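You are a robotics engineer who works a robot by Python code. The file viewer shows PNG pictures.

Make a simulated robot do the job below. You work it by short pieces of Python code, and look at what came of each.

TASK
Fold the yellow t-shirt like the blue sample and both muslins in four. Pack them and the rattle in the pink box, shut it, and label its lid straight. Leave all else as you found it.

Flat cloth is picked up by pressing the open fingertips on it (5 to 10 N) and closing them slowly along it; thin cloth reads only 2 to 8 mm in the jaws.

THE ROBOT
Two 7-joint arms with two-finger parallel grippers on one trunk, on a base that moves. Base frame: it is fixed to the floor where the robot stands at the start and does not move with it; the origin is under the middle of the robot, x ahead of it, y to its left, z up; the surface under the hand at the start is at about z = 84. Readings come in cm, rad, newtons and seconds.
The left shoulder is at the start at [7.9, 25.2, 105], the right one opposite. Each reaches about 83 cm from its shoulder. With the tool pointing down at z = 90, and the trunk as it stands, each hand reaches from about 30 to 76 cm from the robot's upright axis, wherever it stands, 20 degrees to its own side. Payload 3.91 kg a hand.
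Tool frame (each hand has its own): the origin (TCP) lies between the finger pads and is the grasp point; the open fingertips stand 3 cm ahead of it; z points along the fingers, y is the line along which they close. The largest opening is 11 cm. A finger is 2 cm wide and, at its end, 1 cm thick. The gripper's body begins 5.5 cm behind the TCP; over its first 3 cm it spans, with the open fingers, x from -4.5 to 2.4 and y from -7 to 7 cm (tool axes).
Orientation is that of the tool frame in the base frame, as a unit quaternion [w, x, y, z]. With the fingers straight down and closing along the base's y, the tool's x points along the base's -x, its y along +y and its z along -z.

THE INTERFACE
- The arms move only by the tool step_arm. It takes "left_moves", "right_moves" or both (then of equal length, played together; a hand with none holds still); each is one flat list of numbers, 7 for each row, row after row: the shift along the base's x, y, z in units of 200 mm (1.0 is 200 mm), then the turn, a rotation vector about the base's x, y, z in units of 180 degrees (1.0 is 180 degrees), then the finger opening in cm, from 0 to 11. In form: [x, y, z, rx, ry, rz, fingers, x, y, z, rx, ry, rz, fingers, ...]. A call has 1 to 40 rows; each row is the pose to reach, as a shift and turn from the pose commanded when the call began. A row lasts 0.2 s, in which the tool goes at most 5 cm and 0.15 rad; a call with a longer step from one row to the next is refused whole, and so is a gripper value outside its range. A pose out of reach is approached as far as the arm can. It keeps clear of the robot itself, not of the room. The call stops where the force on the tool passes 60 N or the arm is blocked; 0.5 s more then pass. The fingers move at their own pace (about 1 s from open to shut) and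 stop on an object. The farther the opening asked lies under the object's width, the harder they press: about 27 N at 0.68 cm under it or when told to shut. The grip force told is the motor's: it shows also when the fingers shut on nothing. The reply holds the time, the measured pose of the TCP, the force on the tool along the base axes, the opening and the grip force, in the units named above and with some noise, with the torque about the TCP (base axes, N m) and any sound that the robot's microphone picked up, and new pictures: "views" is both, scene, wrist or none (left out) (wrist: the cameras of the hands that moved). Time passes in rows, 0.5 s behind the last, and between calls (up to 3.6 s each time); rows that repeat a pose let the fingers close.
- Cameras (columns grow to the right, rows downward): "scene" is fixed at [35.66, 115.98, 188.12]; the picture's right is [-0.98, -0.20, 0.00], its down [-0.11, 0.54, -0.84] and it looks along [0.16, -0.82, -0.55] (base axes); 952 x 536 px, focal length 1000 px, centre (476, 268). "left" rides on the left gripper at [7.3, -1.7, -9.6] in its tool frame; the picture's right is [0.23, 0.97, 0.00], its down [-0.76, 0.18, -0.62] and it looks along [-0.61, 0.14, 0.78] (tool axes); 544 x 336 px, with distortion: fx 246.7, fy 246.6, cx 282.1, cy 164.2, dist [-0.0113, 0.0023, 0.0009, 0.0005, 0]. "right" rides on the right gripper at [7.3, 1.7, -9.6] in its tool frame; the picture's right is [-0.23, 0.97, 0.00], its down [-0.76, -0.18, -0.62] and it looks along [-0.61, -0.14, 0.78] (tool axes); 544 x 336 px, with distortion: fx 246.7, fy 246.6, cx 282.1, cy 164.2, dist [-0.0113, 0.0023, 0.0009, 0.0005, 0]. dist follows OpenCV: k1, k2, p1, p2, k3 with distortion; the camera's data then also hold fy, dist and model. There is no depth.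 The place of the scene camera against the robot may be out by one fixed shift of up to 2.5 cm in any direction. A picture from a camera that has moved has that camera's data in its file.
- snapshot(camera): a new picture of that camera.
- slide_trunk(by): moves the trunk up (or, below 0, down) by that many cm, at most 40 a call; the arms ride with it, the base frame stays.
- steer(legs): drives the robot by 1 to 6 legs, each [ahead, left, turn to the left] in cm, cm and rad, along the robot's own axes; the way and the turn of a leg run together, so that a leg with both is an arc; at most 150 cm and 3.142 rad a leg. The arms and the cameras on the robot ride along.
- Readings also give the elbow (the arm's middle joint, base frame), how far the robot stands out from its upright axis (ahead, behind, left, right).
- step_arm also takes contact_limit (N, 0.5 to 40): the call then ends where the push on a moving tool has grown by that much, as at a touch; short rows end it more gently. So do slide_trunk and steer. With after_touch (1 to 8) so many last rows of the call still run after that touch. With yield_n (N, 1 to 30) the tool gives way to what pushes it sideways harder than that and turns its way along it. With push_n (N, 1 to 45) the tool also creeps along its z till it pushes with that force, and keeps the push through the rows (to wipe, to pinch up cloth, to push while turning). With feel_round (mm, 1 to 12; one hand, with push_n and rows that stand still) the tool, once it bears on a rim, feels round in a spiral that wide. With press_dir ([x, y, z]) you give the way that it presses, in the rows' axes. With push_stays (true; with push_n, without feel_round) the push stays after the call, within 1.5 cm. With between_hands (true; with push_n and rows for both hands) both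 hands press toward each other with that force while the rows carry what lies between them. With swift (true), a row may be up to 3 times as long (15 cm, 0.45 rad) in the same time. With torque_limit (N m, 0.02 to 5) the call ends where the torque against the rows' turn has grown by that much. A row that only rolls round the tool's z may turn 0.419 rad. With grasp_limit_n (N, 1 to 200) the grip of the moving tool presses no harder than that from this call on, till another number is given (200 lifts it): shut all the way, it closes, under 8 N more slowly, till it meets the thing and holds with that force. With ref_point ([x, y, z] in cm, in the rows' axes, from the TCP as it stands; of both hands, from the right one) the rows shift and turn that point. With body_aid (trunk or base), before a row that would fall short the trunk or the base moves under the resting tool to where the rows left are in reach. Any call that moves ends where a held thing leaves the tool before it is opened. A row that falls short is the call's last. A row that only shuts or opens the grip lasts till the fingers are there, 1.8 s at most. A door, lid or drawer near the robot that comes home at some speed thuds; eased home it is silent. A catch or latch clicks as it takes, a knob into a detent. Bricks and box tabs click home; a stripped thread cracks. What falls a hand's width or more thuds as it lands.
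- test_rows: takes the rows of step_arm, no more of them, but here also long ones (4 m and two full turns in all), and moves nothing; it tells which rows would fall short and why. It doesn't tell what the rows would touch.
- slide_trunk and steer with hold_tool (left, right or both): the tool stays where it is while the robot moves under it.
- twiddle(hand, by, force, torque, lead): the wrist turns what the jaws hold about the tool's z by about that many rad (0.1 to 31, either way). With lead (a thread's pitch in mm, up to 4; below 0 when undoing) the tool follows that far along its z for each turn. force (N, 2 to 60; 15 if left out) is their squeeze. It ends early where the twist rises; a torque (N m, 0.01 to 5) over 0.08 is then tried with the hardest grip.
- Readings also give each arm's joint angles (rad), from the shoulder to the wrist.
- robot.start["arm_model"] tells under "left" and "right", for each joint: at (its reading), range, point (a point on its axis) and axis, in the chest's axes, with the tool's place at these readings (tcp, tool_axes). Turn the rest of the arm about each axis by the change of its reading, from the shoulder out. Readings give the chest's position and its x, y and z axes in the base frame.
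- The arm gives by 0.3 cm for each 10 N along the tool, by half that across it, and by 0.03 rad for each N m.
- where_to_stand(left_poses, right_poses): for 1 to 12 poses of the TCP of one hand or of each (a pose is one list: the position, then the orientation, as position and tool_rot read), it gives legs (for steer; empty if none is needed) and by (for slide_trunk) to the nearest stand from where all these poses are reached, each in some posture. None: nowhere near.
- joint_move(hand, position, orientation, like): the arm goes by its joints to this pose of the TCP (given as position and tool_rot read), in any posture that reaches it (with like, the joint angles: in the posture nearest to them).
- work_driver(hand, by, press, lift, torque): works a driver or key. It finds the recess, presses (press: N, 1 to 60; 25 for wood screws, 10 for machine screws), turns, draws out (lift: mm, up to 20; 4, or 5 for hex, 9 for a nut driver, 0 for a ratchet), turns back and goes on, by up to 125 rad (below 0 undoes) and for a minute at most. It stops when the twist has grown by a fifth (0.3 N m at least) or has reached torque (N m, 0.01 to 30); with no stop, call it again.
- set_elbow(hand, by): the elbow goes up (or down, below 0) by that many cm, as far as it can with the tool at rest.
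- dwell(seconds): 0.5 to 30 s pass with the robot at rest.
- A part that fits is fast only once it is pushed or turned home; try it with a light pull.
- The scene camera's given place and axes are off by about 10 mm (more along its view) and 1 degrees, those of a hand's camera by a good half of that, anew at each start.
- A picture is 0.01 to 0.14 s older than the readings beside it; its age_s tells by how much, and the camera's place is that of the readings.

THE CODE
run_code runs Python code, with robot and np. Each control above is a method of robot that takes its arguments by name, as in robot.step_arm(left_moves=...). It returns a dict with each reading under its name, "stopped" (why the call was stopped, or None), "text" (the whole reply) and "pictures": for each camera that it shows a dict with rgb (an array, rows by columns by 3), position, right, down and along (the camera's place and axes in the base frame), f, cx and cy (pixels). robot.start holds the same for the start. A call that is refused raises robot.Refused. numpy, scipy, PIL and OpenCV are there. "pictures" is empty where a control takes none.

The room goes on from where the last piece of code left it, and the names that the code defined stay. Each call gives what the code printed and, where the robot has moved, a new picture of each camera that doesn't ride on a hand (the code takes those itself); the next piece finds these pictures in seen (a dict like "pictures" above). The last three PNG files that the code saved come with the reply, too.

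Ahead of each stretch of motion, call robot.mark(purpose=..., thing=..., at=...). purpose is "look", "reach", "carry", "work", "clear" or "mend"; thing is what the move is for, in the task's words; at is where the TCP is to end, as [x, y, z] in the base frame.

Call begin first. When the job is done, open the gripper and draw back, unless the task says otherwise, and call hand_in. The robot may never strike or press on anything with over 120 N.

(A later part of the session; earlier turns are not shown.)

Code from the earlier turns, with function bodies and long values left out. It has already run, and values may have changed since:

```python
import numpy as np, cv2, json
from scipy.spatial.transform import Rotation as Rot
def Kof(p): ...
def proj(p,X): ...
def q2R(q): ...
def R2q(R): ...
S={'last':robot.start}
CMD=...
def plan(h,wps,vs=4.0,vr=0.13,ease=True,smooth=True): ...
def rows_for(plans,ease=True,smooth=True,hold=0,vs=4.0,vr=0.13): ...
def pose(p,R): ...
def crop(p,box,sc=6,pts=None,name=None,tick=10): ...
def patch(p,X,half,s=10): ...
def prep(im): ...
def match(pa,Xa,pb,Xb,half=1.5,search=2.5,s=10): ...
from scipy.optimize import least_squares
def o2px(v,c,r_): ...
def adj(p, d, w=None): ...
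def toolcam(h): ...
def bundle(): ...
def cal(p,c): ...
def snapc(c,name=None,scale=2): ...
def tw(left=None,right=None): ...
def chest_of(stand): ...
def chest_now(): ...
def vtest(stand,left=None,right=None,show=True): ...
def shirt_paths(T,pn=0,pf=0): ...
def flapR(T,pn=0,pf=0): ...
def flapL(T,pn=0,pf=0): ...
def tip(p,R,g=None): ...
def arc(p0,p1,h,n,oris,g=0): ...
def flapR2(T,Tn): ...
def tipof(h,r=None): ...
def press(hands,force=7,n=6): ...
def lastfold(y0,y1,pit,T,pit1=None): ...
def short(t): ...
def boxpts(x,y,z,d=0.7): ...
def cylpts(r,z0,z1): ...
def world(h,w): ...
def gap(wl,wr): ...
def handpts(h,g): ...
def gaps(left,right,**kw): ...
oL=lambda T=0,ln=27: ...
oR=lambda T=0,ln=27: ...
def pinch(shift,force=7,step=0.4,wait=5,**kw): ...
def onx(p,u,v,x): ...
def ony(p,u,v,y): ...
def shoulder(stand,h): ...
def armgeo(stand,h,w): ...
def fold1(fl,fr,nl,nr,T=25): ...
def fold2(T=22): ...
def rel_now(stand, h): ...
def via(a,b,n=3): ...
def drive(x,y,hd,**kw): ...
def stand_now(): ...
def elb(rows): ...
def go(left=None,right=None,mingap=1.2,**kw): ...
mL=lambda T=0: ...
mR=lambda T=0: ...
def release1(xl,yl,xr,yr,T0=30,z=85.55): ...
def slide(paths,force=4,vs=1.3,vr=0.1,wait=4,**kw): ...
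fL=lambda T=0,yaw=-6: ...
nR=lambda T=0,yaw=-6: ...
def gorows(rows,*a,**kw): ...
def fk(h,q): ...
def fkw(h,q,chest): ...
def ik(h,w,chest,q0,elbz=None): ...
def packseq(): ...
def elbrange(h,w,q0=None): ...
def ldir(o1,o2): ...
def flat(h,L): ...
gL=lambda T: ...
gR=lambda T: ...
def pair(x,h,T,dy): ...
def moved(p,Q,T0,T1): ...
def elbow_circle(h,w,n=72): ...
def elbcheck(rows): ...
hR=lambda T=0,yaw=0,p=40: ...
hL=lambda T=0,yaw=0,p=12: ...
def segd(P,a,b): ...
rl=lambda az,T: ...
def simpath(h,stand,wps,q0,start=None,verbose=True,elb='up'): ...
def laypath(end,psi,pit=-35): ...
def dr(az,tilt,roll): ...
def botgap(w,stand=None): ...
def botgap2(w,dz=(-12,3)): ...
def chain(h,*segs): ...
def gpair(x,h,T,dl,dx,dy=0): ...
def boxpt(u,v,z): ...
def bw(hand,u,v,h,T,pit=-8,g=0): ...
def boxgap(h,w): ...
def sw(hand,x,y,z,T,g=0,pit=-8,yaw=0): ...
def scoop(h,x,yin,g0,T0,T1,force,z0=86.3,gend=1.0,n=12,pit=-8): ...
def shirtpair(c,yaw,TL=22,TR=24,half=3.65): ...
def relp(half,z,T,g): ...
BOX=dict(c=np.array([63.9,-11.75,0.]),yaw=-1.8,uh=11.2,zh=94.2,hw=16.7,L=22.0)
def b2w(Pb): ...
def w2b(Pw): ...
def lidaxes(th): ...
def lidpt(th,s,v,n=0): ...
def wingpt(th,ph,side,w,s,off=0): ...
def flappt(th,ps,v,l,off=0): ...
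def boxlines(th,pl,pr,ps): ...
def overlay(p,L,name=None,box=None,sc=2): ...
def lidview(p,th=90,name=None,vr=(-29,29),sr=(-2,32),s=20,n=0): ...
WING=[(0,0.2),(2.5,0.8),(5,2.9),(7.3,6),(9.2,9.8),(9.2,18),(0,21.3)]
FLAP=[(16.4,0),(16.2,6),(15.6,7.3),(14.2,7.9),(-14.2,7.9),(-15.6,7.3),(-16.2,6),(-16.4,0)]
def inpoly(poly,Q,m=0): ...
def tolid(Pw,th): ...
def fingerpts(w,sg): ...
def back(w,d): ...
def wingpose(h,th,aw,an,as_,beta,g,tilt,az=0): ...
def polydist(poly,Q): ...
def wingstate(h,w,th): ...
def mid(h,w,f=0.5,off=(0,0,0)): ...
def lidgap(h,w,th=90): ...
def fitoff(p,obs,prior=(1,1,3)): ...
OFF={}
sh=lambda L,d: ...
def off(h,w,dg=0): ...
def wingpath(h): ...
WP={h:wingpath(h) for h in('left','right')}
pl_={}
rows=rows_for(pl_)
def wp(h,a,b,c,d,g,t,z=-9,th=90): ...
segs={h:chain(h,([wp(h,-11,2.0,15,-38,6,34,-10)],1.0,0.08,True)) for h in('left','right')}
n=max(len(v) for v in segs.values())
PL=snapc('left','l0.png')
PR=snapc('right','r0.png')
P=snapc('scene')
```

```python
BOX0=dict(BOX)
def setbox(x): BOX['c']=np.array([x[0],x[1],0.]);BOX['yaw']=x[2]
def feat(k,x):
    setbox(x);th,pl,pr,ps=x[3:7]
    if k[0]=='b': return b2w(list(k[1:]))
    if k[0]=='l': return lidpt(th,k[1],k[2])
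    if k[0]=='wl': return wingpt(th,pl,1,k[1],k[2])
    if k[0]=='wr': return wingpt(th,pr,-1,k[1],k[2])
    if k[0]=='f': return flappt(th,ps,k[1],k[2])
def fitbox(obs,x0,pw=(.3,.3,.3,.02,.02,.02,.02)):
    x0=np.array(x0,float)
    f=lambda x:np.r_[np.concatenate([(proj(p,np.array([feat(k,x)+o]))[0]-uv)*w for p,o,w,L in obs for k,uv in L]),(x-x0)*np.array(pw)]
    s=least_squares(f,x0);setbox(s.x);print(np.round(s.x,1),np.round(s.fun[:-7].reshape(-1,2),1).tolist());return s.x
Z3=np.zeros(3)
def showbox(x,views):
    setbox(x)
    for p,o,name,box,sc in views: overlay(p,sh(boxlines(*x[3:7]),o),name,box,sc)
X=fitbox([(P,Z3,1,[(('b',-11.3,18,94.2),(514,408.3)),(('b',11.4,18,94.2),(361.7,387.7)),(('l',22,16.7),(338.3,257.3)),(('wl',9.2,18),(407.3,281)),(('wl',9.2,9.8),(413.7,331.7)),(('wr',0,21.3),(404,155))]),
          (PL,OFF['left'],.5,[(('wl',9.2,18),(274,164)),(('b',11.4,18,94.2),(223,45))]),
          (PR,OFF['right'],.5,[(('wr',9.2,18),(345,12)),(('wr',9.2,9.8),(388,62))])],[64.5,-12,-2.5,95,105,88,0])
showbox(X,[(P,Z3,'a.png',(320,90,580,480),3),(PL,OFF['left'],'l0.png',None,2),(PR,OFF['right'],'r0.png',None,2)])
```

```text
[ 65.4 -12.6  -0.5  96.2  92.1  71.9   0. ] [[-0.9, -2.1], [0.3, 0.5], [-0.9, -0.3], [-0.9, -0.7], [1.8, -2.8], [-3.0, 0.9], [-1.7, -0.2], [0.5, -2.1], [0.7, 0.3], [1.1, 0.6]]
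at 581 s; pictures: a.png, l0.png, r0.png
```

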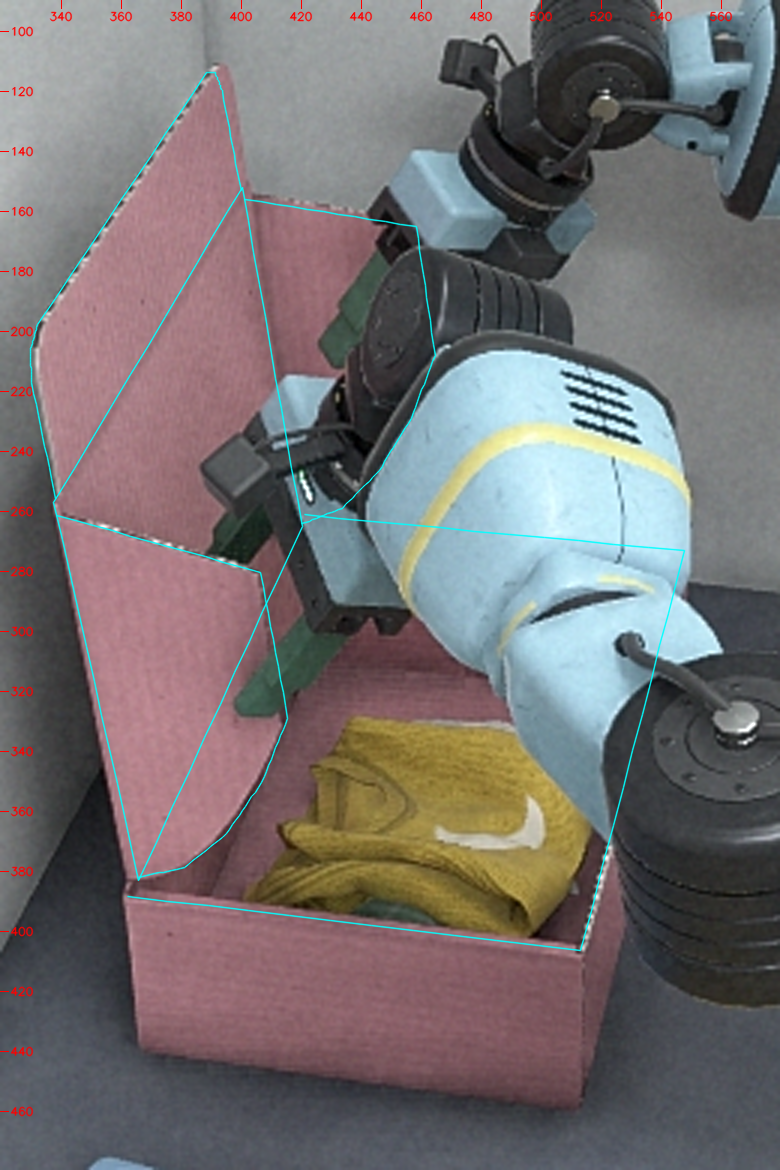

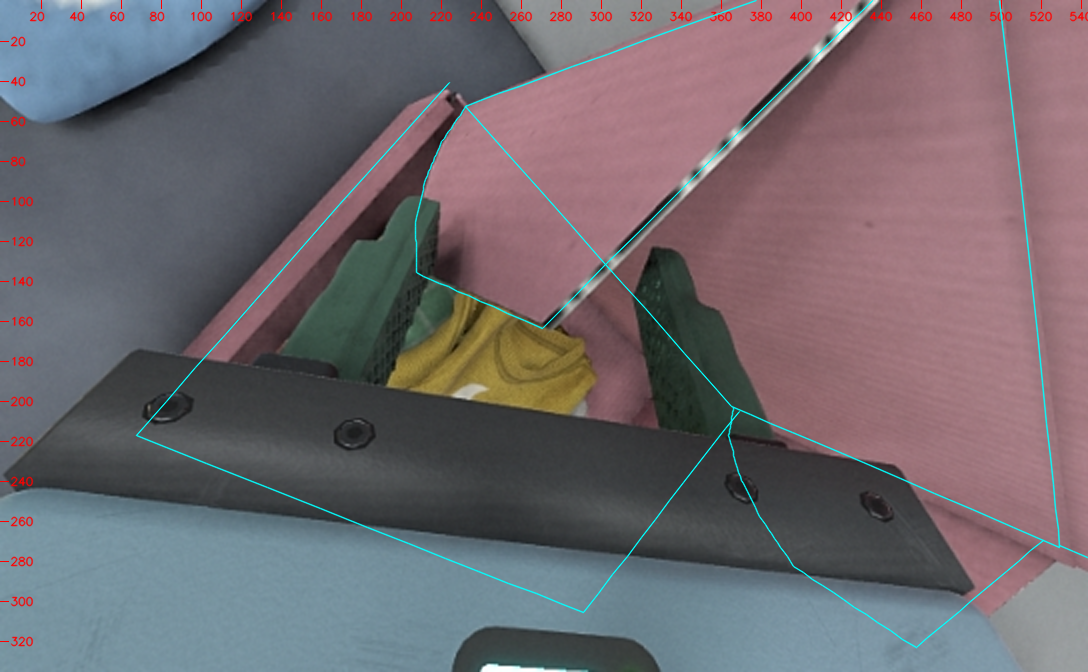

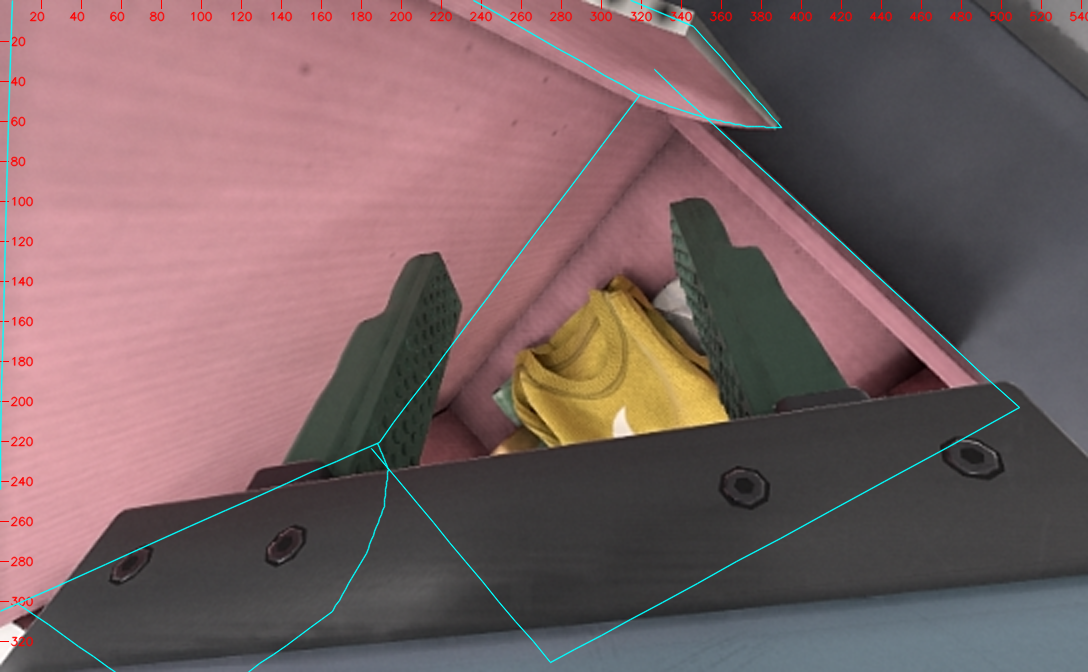

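```python
def cur(h):
    r=S['last'];return (np.array(r[h+'_position'])-OFF[h],q2R(r[h+'_tool_rot']),r[h+'_width'])
for h in('left','right'): print(wingstate(h,cur(h),X[3]))
print(S['last']['text'])
crop(PL,(180,80,300,190),8,name='a.png');crop(P,(370,260,450,350),10,name='b.png');
```

```text
B phi>=91 at r8.8 s11.4 (n=120) | A nmin 4.3 phi<=113 | body-lid 8.1 ymax 12.8
B phi>=96 at r9.2 s12.1 (n=27) | A nmin 4.8 phi<=123 | body-lid 8.7 ymax -35.3
time_s: 581.3
left_position: [69.46, 2.28, 110.06]
left_tool_rot: [0.136, 0.909, 0.302, 0.251]
left_ft_force: [-0.2, 0.4, -0.6]
left_wrist_torque: [0.04, -0.01, 0.0]
left_width: 6.2
left_grip_force: 0.6
left_joint angles: [1.716, 0.04, -1.374, 1.016, -2.215, 1.377, 1.819]
left_elbow: [44.29, 30.9, 122.51]
right_position: [68.84, -25.93, 110.2]
right_tool_rot: [-0.095, 0.895, -0.342, 0.269]
right_ft_force: [-0.1, -0.2, -0.2]
right_wrist_torque: [0.01, 0.02, 0.03]
right_width: 6.3
right_grip_force: 0.1
right_joint angles: [1.609, 0.517, -1.124, 1.028, -2.046, 1.237, 0.979]
right_elbow: [28.5, -30.01, 120.21]
left joints allow a turn about the tool's z of: [4.887, -1.396]
right joints allow a turn about the tool's z of: [2.094, -4.014]
trunk travel left (down, up): [-49.4, 2.0]
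robot x, y, heading: [4.89, 15.0, -0.2]
stands out: [75.0, 28.0, 31.0, 47.0]
chest position: [5.02, 14.87, 124.54]
chest axes: [[0.9577, -0.1967, -0.2102], [0.2012, 0.9796, 0.0], [0.2059, -0.0423, 0.9777]]
stops so far: 1
at 581 s; pictures: a.png, b.png
```

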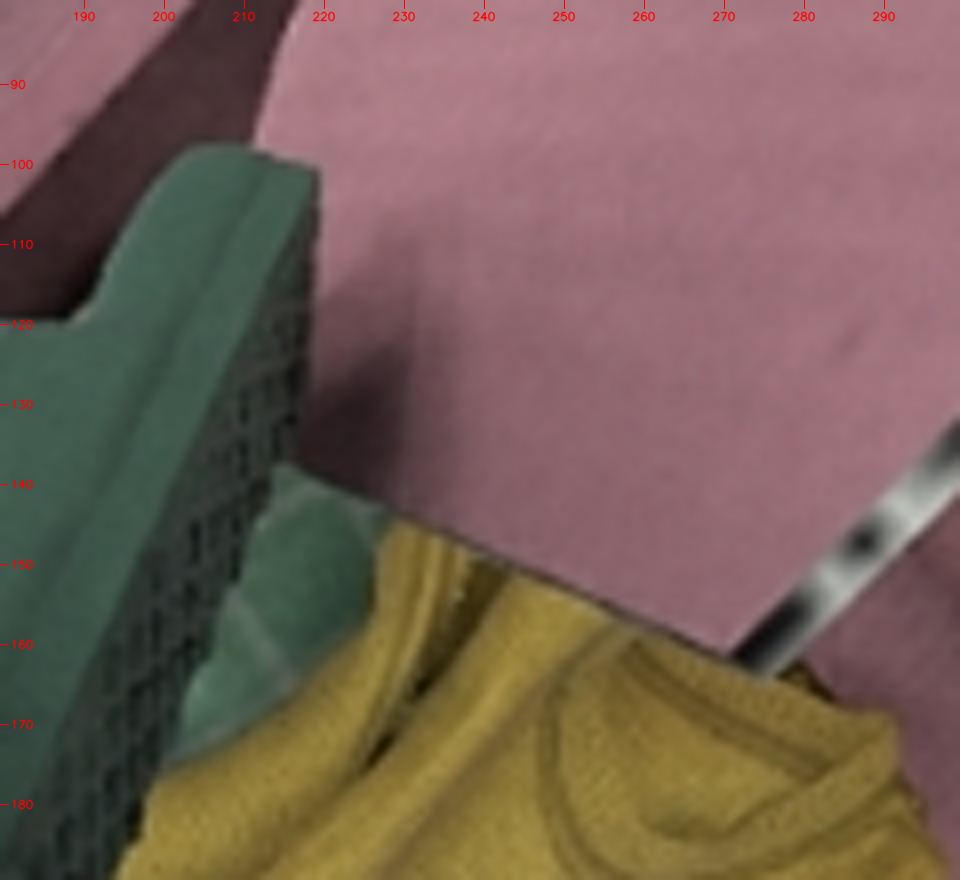

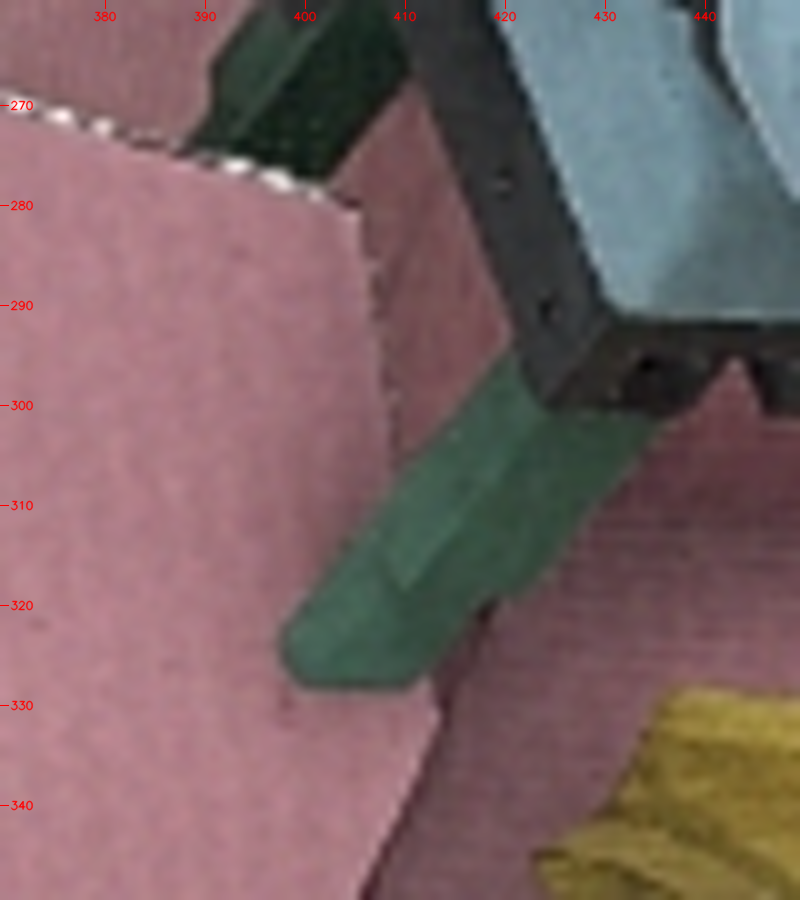

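```python
LIDR=[(16.7,0),(16.7,22),(-16.7,22),(-16.7,0)]
def paneld(Q,x):
    th,pl,pr,ps=x;s,v,n=tolid(Q,th);o={}
    o['lid']=np.hypot(polydist(LIDR,np.c_[v,s]),n).min()
    for nm,sd,ph in(('wl',1,pl),('wr',-1,pr)):
        p=np.radians(ph);w=sd*v-BOX['hw'];o[nm]=np.hypot(polydist(WING,np.c_[w*np.cos(p)+n*np.sin(p),s]),w*np.sin(p)-n*np.cos(p)).min()
    p=np.radians(ps);q=s-22;o['flap']=np.hypot(polydist(FLAP,np.c_[v,q*np.cos(p)+n*np.sin(p)]),q*np.sin(p)-n*np.cos(p)).min()
    B=w2b(Q);u,v,z=B.T;dz=np.maximum(z-94.2,0)
    o['rim']=min(np.hypot(np.hypot(np.abs(u+11.15),np.maximum(np.abs(v)-18,0)),dz).min(),np.hypot(np.hypot(np.maximum(np.abs(np.abs(v)-17.45)-0.55,0),np.maximum(np.abs(u)-11.3,0)),dz).min())
    return o
def bodypts(h,w):
    loc=handpts(h,w[2]);s=-1 if h=='left' else 1
    arm=np.linspace([2.5,s*0.6,-13.5],[8,s*1.9,-11.5],10)
    return w[1].apply(np.vstack([loc[loc[:,2]<-5.4],arm+[0,.6,0],arm-[0,.6,0]]))+w[0]
def clear(h,w,x,short=True):
    sd=1 if h=='left' else -1;t=''
    for nm,Q in(('A',fingerpts(w,sd)),('B',fingerpts(w,-sd)),('body',bodypts(h,w))):
        o=paneld(Q,x);t+=nm+'['+' '.join('%s %.1f'%(k,v) for k,v in o.items() if v<3)+'] '
    Q=world(h,w);d,eb=armgeo(stand_now(),h,w)
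    return t+'y%.1f x%.1f d%.1f eb%.1f'%(sd*(sd*Q[:,1]).max(),Q[:,0].max(),d,eb)
for tilt in(35,42):
  for beta,g in((-62,9.5),(-70,9)):
    for as_,an in((20.8,-2.0),(20.0,-2.4)):
        w=wingpose('right',90,-3,an,as_,beta,g,tilt,6);print(tilt,beta,as_,np.round(w[0],1),clear('right',w,(90,80,97,56)),wingstate('right',w,90)[:30])
```

```text
35 -62 20.8 [ 72.7 -28.2 114.8] A[lid 0.1 wr 2.4 flap 0.1] B[wr 0.7] body[flap 0.0] y-38.2 x79.2 d60.7 eb-29.3 B phi>=93 at r7.9 s18.2 (n=401
35 -62 20.0 [ 73.1 -28.2 114. ] A[lid 0.1 wr 2.3 flap 0.0] B[wr 0.6] body[flap 0.1] y-38.3 x79.6 d61.0 eb-28.9 B phi>=94 at r8.1 s18.2 (n=471
35 -70 20.8 [ 72.8 -27.5 114.8] A[lid 0.2 wr 2.3 flap 0.2] B[wr 0.0] body[flap 0.0] y-37.5 x79.1 d60.5 eb-29.2 B phi>=106 at r6.0 s15.5 (n=41
35 -70 20.0 [ 73.2 -27.5 114. ] A[lid 0.1 wr 2.2 flap 0.1] B[wr 0.0] body[flap 0.0] y-37.5 x79.5 d60.8 eb-28.8 B phi>=107 at r5.6 s14.7 (n=48
42 -62 20.8 [ 72.8 -28.2 114.1] A[lid 0.0 wr 2.3 flap 0.0] B[wr 0.6] body[flap 0.1] y-38.1 x79.1 d58.8 eb-31.5 B phi>=93 at r8.6 s18.2 (n=485
42 -62 20.0 [ 73.2 -28.2 113.3] A[lid 0.0 wr 2.2 flap 0.0] B[wr 0.6] body[wr 2.5 flap 0.0] y-38.1 x79.5 d59.1 eb-31.2 B phi>=94 at r8.8 s18.1 (n=549
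42 -70 20.8 [ 72.8 -27.5 114.1] A[lid 0.0 wr 2.2 flap 0.0] B[wr 0.0] body[flap 0.0] y-37.4 x79.0 d58.6 eb-31.4 B phi>=107 at r5.3 s14.6 (n=49
42 -70 20.0 [ 73.2 -27.5 113.3] A[lid 0.0 wr 2.1 flap 0.0] B[wr 0.0] body[wr 2.5 flap 0.0] y-37.4 x79.4 d59.0 eb-31.0 B phi>=109 at r4.9 s13.8 (n=55
at 581 s; pictures: none, as the robot has not moved
```

```python
ST=(1.5,17,-12,124.6)
def clear(h,w,x,stand=None):
    sd=1 if h=='left' else -1;t=''
    for nm,Q in(('A',fingerpts(w,sd)),('B',fingerpts(w,-sd)),('body',bodypts(h,w))):
        o=paneld(Q,x);t+=nm+'['+' '.join('%s %.1f'%(k,v) for k,v in o.items() if v<3)+'] '
    Q=world(h,w);d,eb=armgeo(stand or stand_now(),h,w)
    return t+'y%.1f x%.1f d%.1f eb%.1f'%(sd*(sd*Q[:,1]).max(),Q[:,0].max(),d,eb)
def strad(h,th,t,depth,lift,aw,bw_,g,az=0):
    # t: finger angle to the lid's plane; A's centre line passes 'lift' over the crease, its tip 'depth' beyond it; B's tip centre at w=bw_
    sd=1 if h=='left' else -1;tr=np.radians(t)
    as_=22-depth*np.cos(tr)+lift*np.sin(tr);an=-depth*np.sin(tr)-lift*np.cos(tr)
    best=None
    for beta in np.arange(-100,0,0.5):
        w=wingpose(h,th,aw,an,as_,beta,g,t+90-th,az);Bt=w[0]+w[1].apply([0,-sd*-(g/2+.5),3]) if False else w[0]+w[1].apply([0,-sd*(g/2+.5),3])
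        s,v,n=tolid(np.array([Bt]),th);e=abs(sd*v[0]-BOX['hw']-bw_)
        if best is None or e<best[0]: best=(e,w,beta,s[0],n[0])
    return best[1]
for h,az in(('right',5),('left',-8)):
  for th,t,depth,lift,aw,bw_,g,ph,ps in((90,48,0.0,2.6,-2.6,4.2,10,74,56),(90,48,0.2,1.4,-2.8,0.3,9,97,56),(80,40,0.7,1.3,-2.8,0.3,9,97,58),(70,30,1.2,1.3,-2.8,0.3,8.8,97,58),(62,22,1.8,1.3,-2.8,0.3,8.5,97,58),(52,10,2.6,1.3,-2.8,1.5,8.5,91,58)):
    w=strad(h,th,t,depth,lift,aw,bw_,g,az);print(h,th,np.round(w[0],1),clear(h,w,(th,ph,ph,ps),ST),wingstate(h,w,th).split('|')[0])
```

```text
right 90 [ 72.9 -30.  117.1] A[lid 1.6 flap 1.6] B[wr 1.0] body[flap 0.7] y-39.4 x78.9 d62.3 eb-26.5 B phi>=65 at r7.3 s18.7 (n=173) 
right 90 [ 72.1 -27.9 115.7] A[lid 0.6 wr 2.5 flap 0.6] B[wr 0.0] body[flap 0.4] y-37.9 x78.1 d60.7 eb-28.0 B phi>=100 at r5.3 s16.1 (n=412) 
right 80 [ 68.6 -27.9 114.8] A[lid 0.5 wr 2.3 flap 0.5] B[wr 0.0] body[flap 0.2] y-37.8 x74.5 d56.9 eb-32.1 B phi>=99 at r7.3 s18.1 (n=349) 
right 70 [ 65.4 -27.8 113.5] A[lid 0.5 wr 2.3 flap 0.5] B[wr 0.0] body[flap 0.3] y-37.8 x71.2 d53.8 eb-34.6 B phi>=99 at r7.2 s18.6 (n=184) 
right 62 [ 63.1 -27.8 112. ] A[lid 0.5 wr 2.3 flap 0.5] B[wr 0.0 flap 3.0] body[flap 0.3] y-37.8 x68.9 d51.7 eb-35.9 B phi>=98 at r6.8 s18.7 (n=141) 
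right 52 [ 60.6 -28.4 109.7] A[lid 0.4 wr 2.3 flap 0.4] B[wr 0.5 flap 2.0] body[flap 0.7] y-38.3 x66.3 d49.9 eb-37.2 B phi>=88 at r6.7 s18.7 (n=60) 
left 90 [ 73.7   5.1 116.7] A[lid 1.6 flap 1.6] B[wl 1.5] body[flap 0.9] y16.5 x79.2 d59.7 eb13.4 B phi>=62 at r6.8 s18.8 (n=318) 
left 90 [ 72.6   3.1 115.5] A[lid 0.6 wl 2.5 flap 0.6] B[wl 0.0] body[flap 0.6] y15.1 x78.4 d59.8 eb12.8 B phi>=100 at r5.1 s15.9 (n=452) 
left 80 [ 69.1   3.1 114.6] A[lid 0.5 wl 2.3 flap 0.5] B[wl 0.0] body[flap 0.4] y15.1 x74.9 d56.6 eb10.3 B phi>=100 at r5.7 s16.2 (n=393) 
left 70 [ 65.8   3.2 113.4] A[lid 0.5 wl 2.2 flap 0.5] B[wl 0.0] body[flap 0.4] y15.2 x71.6 d54.1 eb9.0 B phi>=99 at r6.1 s16.9 (n=286) 
left 62 [ 63.6   3.2 111.9] A[lid 0.5 wl 2.1 flap 0.5] B[wl 0.0] body[flap 0.5] y15.2 x69.2 d52.4 eb8.3 B phi>=99 at r6.3 s17.4 (n=185) 
left 52 [ 61.1   3.8 109.5] A[lid 0.4 wl 2.0 flap 0.4] B[wl 0.5 flap 2.8] body[flap 0.9] y15.6 x66.7 d50.5 eb7.9 B phi>=88 at r6.6 s17.9 (n=124)
at 581 s; pictures: none, as the robot has not moved
```

```python
robot.mark(purpose='reach',thing="pink box, lid's front flap",at=[76.0,-16.0,126.5])
r=drive(1.5,17,-12)
PL=snapc('left','l0.png');PR=snapc('right','r0.png');P=snapc('scene')
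overlay(P,boxlines(90,78,72,0),'a.png',(320,90,580,480),3);
```

```text
t 582.7 stopped: None
  left p [65.98, 3.56, 109.94] z [ 0.54 -0.1  -0.84] y [ 0.48 -0.78  0.4 ] F [0.0, -0.5, -0.5] w 6.2 gf 0.1 elb [41.0, 32.52, 122.51]
  right p [65.12, -24.58, 109.99] z [ 0.54 -0.02 -0.84] y [-0.57 -0.74 -0.35] F [-0.2, -0.4, 0.0] w 6.3 gf 0.0 elb [24.69, -28.21, 120.2]
  > stops so far: 1
[1.6, 16.41, -0.209] [75.0, 28.0, 31.0, 47.0]
at 583 s; pictures: scene, l0.png, r0.png, a.png
```

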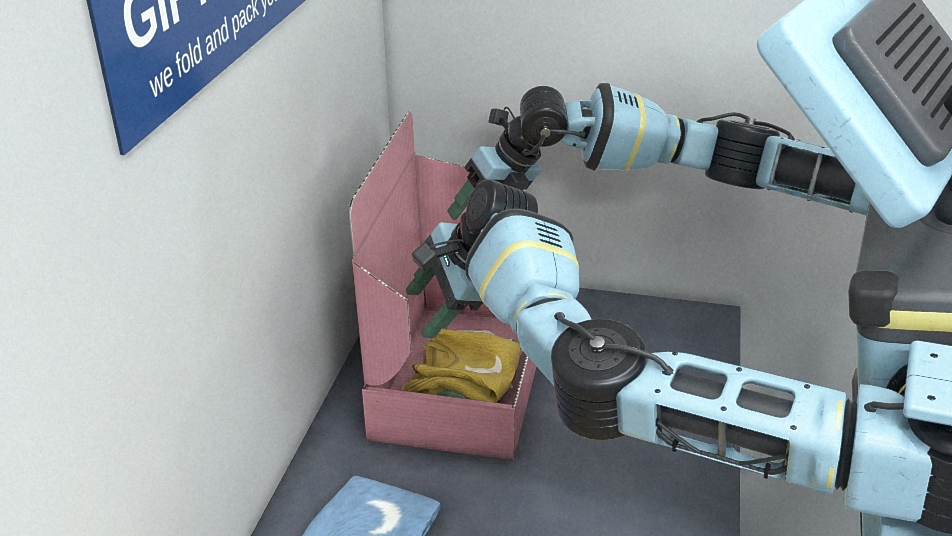

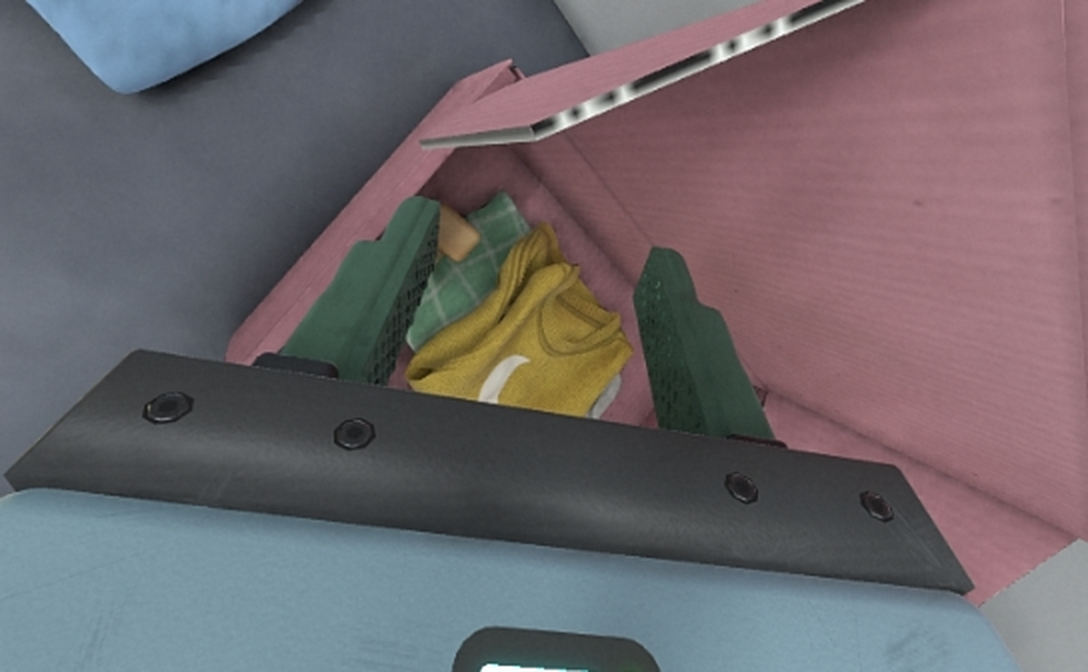

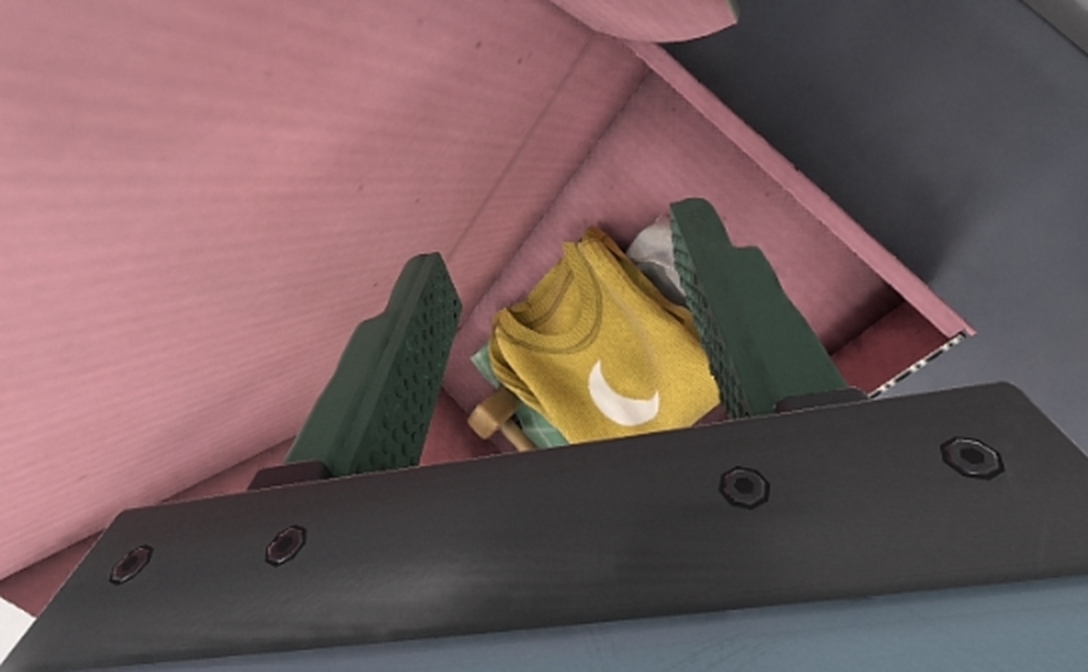

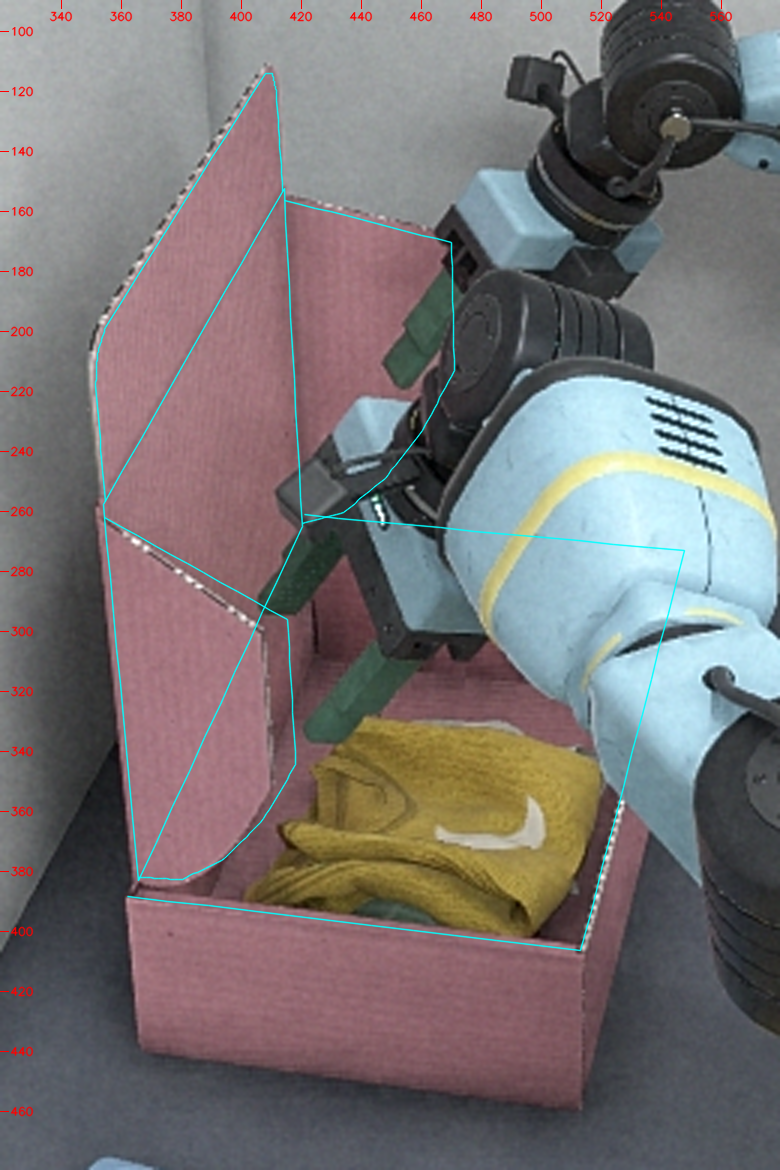

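```python
X=fitbox([(P,Z3,1,[(('b',-11.3,18,94.2),(513.3,407)),(('b',11.4,18,94.2),(361.7,387.7)),(('l',22,16.7),(352.7,259)),(('wl',9.2,18),(407,299)),(('wl',9.2,9.8),(409.5,349)),(('wr',0,21.3),(415,155))]),
          (PL,OFF['left'],.5,[(('wl',9.2,18),(266,67)),(('wl',9.2,9.8),(211,73)),(('b',11.4,18,94.2),(254,30))]),
          (PR,OFF['right'],.5,[(('wr',9.2,9.8),(368,10)),(('b',-11.3,-18,94.2),(488,166))])],[65.4,-12.6,-0.5,90,66,72,0])
showbox(X,[(P,Z3,'a.png',(320,90,580,480),3),(PL,OFF['left'],'l0.png',None,2),(PR,OFF['right'],'r0.png',None,2)])
```

```text
[ 65.4 -12.6  -0.8  91.2  68.6  71.9   0. ] [[-0.5, -0.5], [0.1, 0.3], [-2.1, -1.7], [-0.5, 1.1], [1.3, -0.2], [-2.3, 1.0], [-0.5, 0.9], [-1.0, -0.7], [0.6, -2.2], [2.3, 1.0], [1.3, -1.2]]
at 583 s; pictures: a.png, l0.png, r0.png
```

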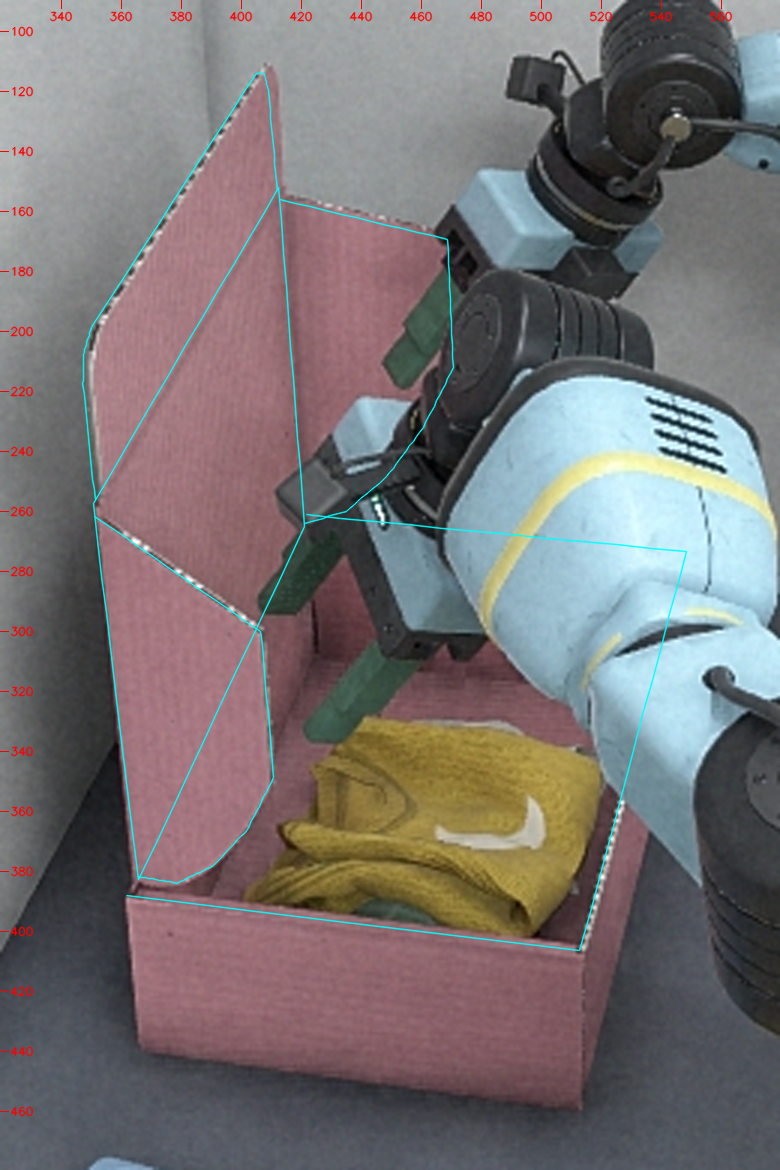

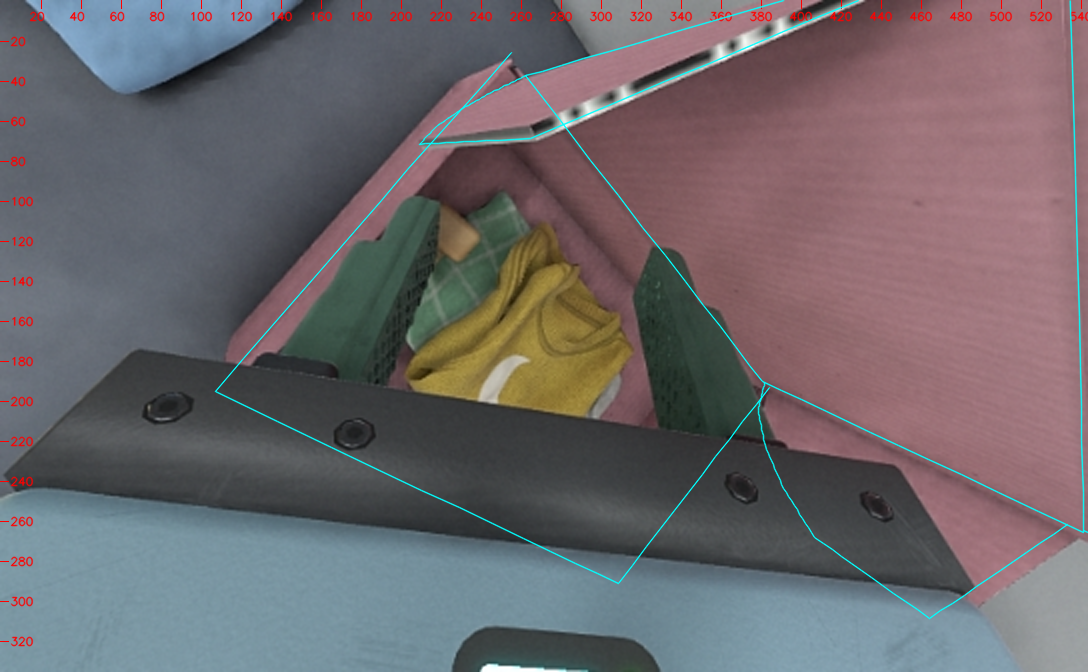

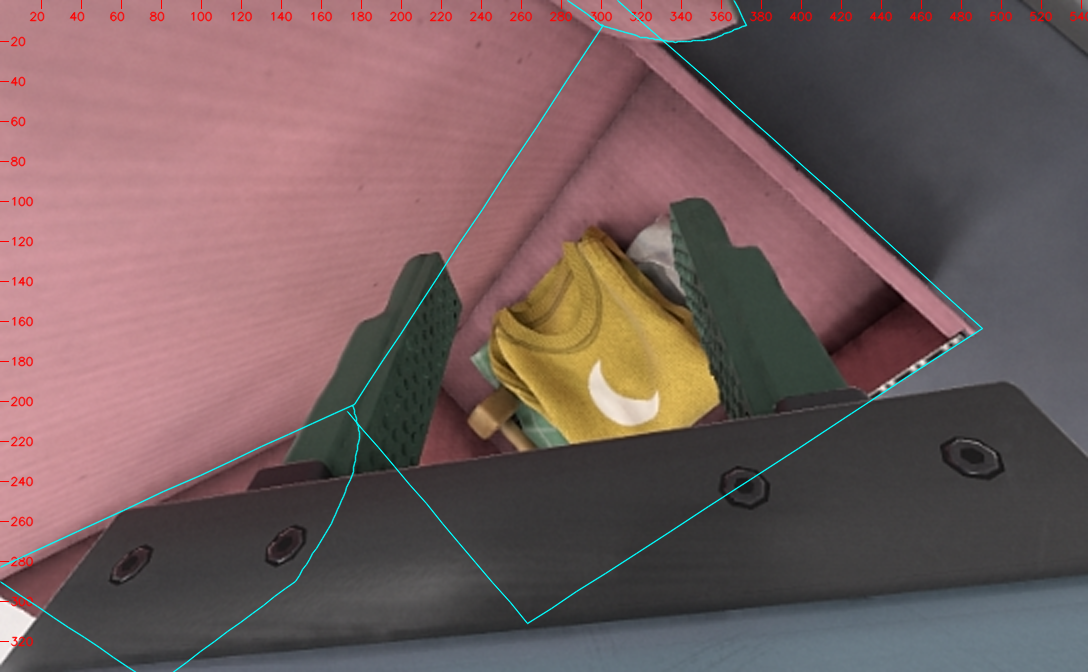

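```python
def flappose(th,ps,v=-2,c=2.4,tilt=73,g=2.0,up=0,h='right',az=0):
    R=dr(BOX['yaw']+az,tilt,180)
    if th-ps>=90-tilt: p=flappt(th,ps,v,7.9,0.1)+R.apply([1,0,c-3])
    else: p=flappt(th,ps,v,7.9-c,0.15)+R.apply([1,0,-3])
    return (p+[0,0,up],R,g)
def thof(edge,ps): return edge+np.degrees(np.arctan2(7.9*np.sin(np.radians(ps)),22+7.9*np.cos(np.radians(ps))))
x0=tuple(X[3:7])
preR=flappose(91,0,c=4.2,up=0.9)
waitL=strad('left',91,48,-2.5,3.5,2.5,9.0,10,-8)
cr=CMD['right'];cl=CMD['left']
Wr=[(np.array([66.5,-20,119]),dr(-0.8,55,180+20),4),(np.array([70.5,-16,127.2]),dr(-0.8,69,180+3),2),off('right',preR)]
Wl=[(cl['p']+[1.5,2.0,6],cl['R'],7.5),off('left',waitL)]
rows=rows_for({'left':plan('left',Wl,3,0.12),'right':plan('right',Wr,3,0.12)})
un=lambda h,w:(w[0]-OFF[h],w[1],w[2])
for h in rows:
    for w in rows[h]: print(h,np.round(w[0],1),clear(h,un(h,w),x0))
elbcheck(rows);gorows(rows,dry=True)
FP=[flappose(87,1.0,c=2.6),flappose(83.5,2,c=2.5)]+[flappose(thof(e,ps),ps) for e,ps in((83,20),(83,38),(82.5,55),(82,70),(82,85),(82,97),(82,107))]
for w in FP: print(np.round(w[0],1),np.round(armgeo(stand_now(),'right',w),1))
```

```text
left [ 66.    3.7 110.7] A[] B[wl 1.5] body[] y14.2 x70.7 d57.0 eb10.4
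left [ 66.3   4.1 112.3] A[] B[wl 1.3] body[] y14.6 x71.0 d57.1 eb10.5
left [ 66.6   4.5 113.7] A[] B[wl 1.1] body[] y15.0 x71.3 d57.2 eb10.8
left [ 66.9   4.9 114.9] A[] B[wl 1.2] body[] y15.5 x71.8 d57.4 eb11.0
left [ 67.4   5.4 115.8] A[] B[wl 1.4] body[] y15.9 x72.3 d57.6 eb11.4
left [ 67.8   5.9 116.4] A[] B[wl 1.6] body[] y16.7 x72.9 d57.3 eb11.4
left [ 68.4   6.5 117. ] A[] B[wl 1.7] body[] y17.5 x73.7 d57.0 eb11.4
left [ 69.2   7.2 117.5] A[flap 2.7] B[wl 2.2] body[] y18.4 x74.6 d56.7 eb11.4
left [ 70.    7.9 118. ] A[flap 2.1] B[] body[] y19.3 x75.6 d56.6 eb11.6
left [ 71.    8.6 118.3] A[flap 1.7] B[] body[] y20.2 x76.7 d56.5 eb11.8
left [ 72.    9.4 118.5] A[flap 1.5] B[] body[] y21.1 x77.9 d56.4 eb12.0
left [ 72.5   9.8 118.5] A[flap 1.9] B[] body[] y21.6 x78.5 d56.5 eb12.2
right [ 65.1 -24.1 110.9] A[] B[] body[] y-33.2 x69.6 d55.9 eb-32.1
right [ 65.3 -23.2 112.7] A[] B[] body[] y-31.7 x69.6 d54.6 eb-32.7
right [ 65.6 -22.2 114.6] A[] B[] body[] y-30.2 x69.6 d53.6 eb-33.0
right [ 66.  -21.2 116.7] A[] B[] body[] y-28.7 x69.8 d52.8 eb-33.2
right [ 66.4 -20.1 118.8] A[] B[] body[] y-27.1 x70.1 d52.2 eb-33.2
right [ 67.1 -18.9 121.4] A[] B[] body[] y-25.2 x70.6 d52.1 eb-32.7
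right [ 68.2 -17.6 124.5] A[] B[] body[] y-23.5 x71.6 d52.6 eb-31.7
right [ 69.6 -16.5 126.8] A[] B[] body[] y-22.3 x72.9 d53.5 eb-30.6
right [ 71.3 -15.7 127.2] A[] B[] body[] y-21.4 x74.6 d54.6 eb-29.4
right [ 73.8 -15.1 126.9] A[flap 1.7] B[flap 1.7] body[] y-20.8 x77.0 d56.7 eb-27.3
right [ 76.9 -14.7 125.9] A[flap 1.2] B[flap 1.1] body[] y-20.3 x80.1 d59.3 eb-24.3
right [ 78.6 -14.6 125. ] A[flap 0.8] B[flap 0.8] body[] y-20.2 x81.8 d60.8 eb-22.4
left 
  0: low 113 up 137 j5 -1.00 j6 0.74 j7 1.84 e0.0 d59
  2: low 114 up 139 j5 -0.93 j6 0.77 j7 1.76 e0.0 d59
  3: low 115 up 139 j5 -0.91 j6 0.79 j7 1.73 e0.0 d59
  5: low 116 up 140 j5 -0.92 j6 0.78 j7 1.75 e0.0 d59
  6: low 115 up 140 j5 -0.98 j6 0.75 j7 1.82 e0.0 d59
  8: low 115 up 141 j5 -1.10 j6 0.70 j7 1.97 e0.0 d58
  9: low 115 up 141 j5 -1.16 j6 0.67 j7 2.05 e0.0 d58
  11: low 114 up 140 j5 -1.28 j6 0.64 j7 2.17 e0.0 d58
right 
  0: low 111 up 136 j5 -0.90 j6 0.57 j7 0.91 e0.0 d58
  2: low 110 up 139 j5 -1.19 j6 0.41 j7 1.05 e0.0 d56
  3: low 110 up 140 j5 -1.35 j6 0.35 j7 1.15 e0.0 d55
  5: low 111 up 141 j5 -1.72 j6 0.28 j7 1.38 e0.0 d54
  6: low 112 up 142 j5 -1.81 j6 0.27 j7 1.42 e0.0 d55
  8: low 114 up 142 j5 -2.07 j6 0.22 j7 1.56 e0.0 d57
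  9: low 116 up 140 j5 -1.95 j6 0.19 j7 1.44 e0.0 d59
  11: low 121 up 133 j5 -1.16 j6 0.15 j7 0.61 e0.0 d63
12 rows, gap 13.3, elbow bound -33.2, every row is in reach
NOT MOVED
[ 74.8 -14.7 125.1] [ 57.  -26.7]
[ 72.8 -14.7 125. ] [ 55.  -28.5]
[ 72.8 -14.7 124.7] [ 54.9 -28.6]
[ 72.9 -14.7 123.8] [ 54.9 -28.6]
[ 72.8 -14.7 122.5] [ 54.7 -28.7]
[ 72.7 -14.7 121. ] [ 54.5 -28.8]
[ 73.  -14.7 119.3] [ 54.7 -28.7]
[ 73.2 -14.7 118.2] [ 55.  -28.5]
[ 73.4 -14.7 117.2] [ 55.2 -28.3]
at 583 s; pictures: scene
```

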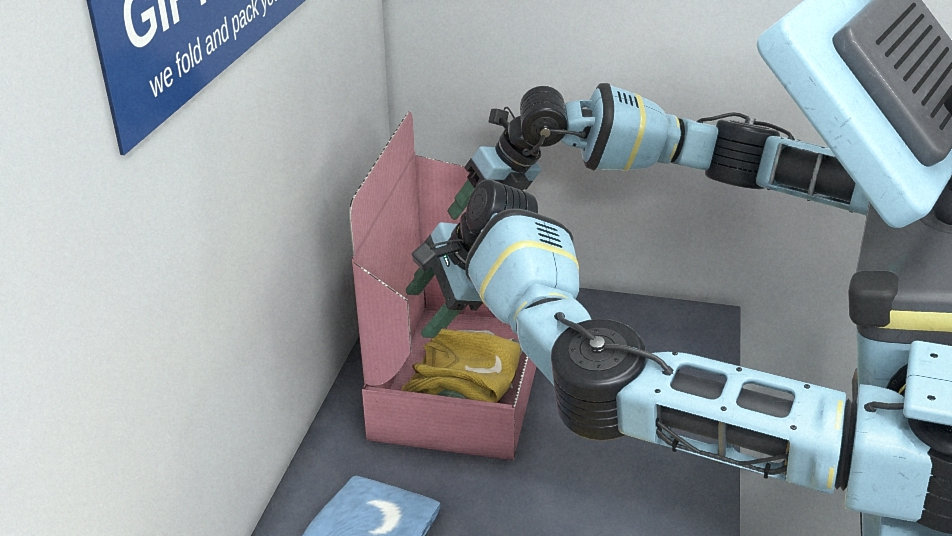

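```python
r=gorows(rows)
PL=snapc('left');PR=snapc('right');P=snapc('scene');print(r['right_joint angles'])
showbox(X,[(P,Z3,'a.png',(300,40,560,430),3),(PL,OFF['left'],'l0.png',None,2),(PR,OFF['right'],'r0.png',None,2)])
```

```text
12 rows, gap 13.3, elbow bound -33.2, every row is in reach
t 586.1 stopped: None
  left p [72.42, 9.88, 118.56] z [ 0.72 -0.11 -0.68] y [ 0.5  -0.6   0.63] F [-0.1, -0.3, -0.6] w 10.1 gf 0.1 elb [41.9, 37.11, 125.1]
  right p [78.44, -14.47, 125.15] z [ 0.95 -0.01 -0.3 ] y [-0.02 -1.   -0.  ] F [-0.1, 0.2, -0.1] w 2.0 gf 0.1 elb [30.22, -17.79, 124.98]
  > left joints allow a turn about the tool's z of: [5.061, -1.222]
  > right joints allow a turn about the tool's z of: [2.967, -3.665]
  > stops so far: 1
[1.775, 0.162, -1.176, 0.623, -2.313, 0.564, 0.424]
at 586 s; pictures: scene, a.png, l0.png, r0.png
```

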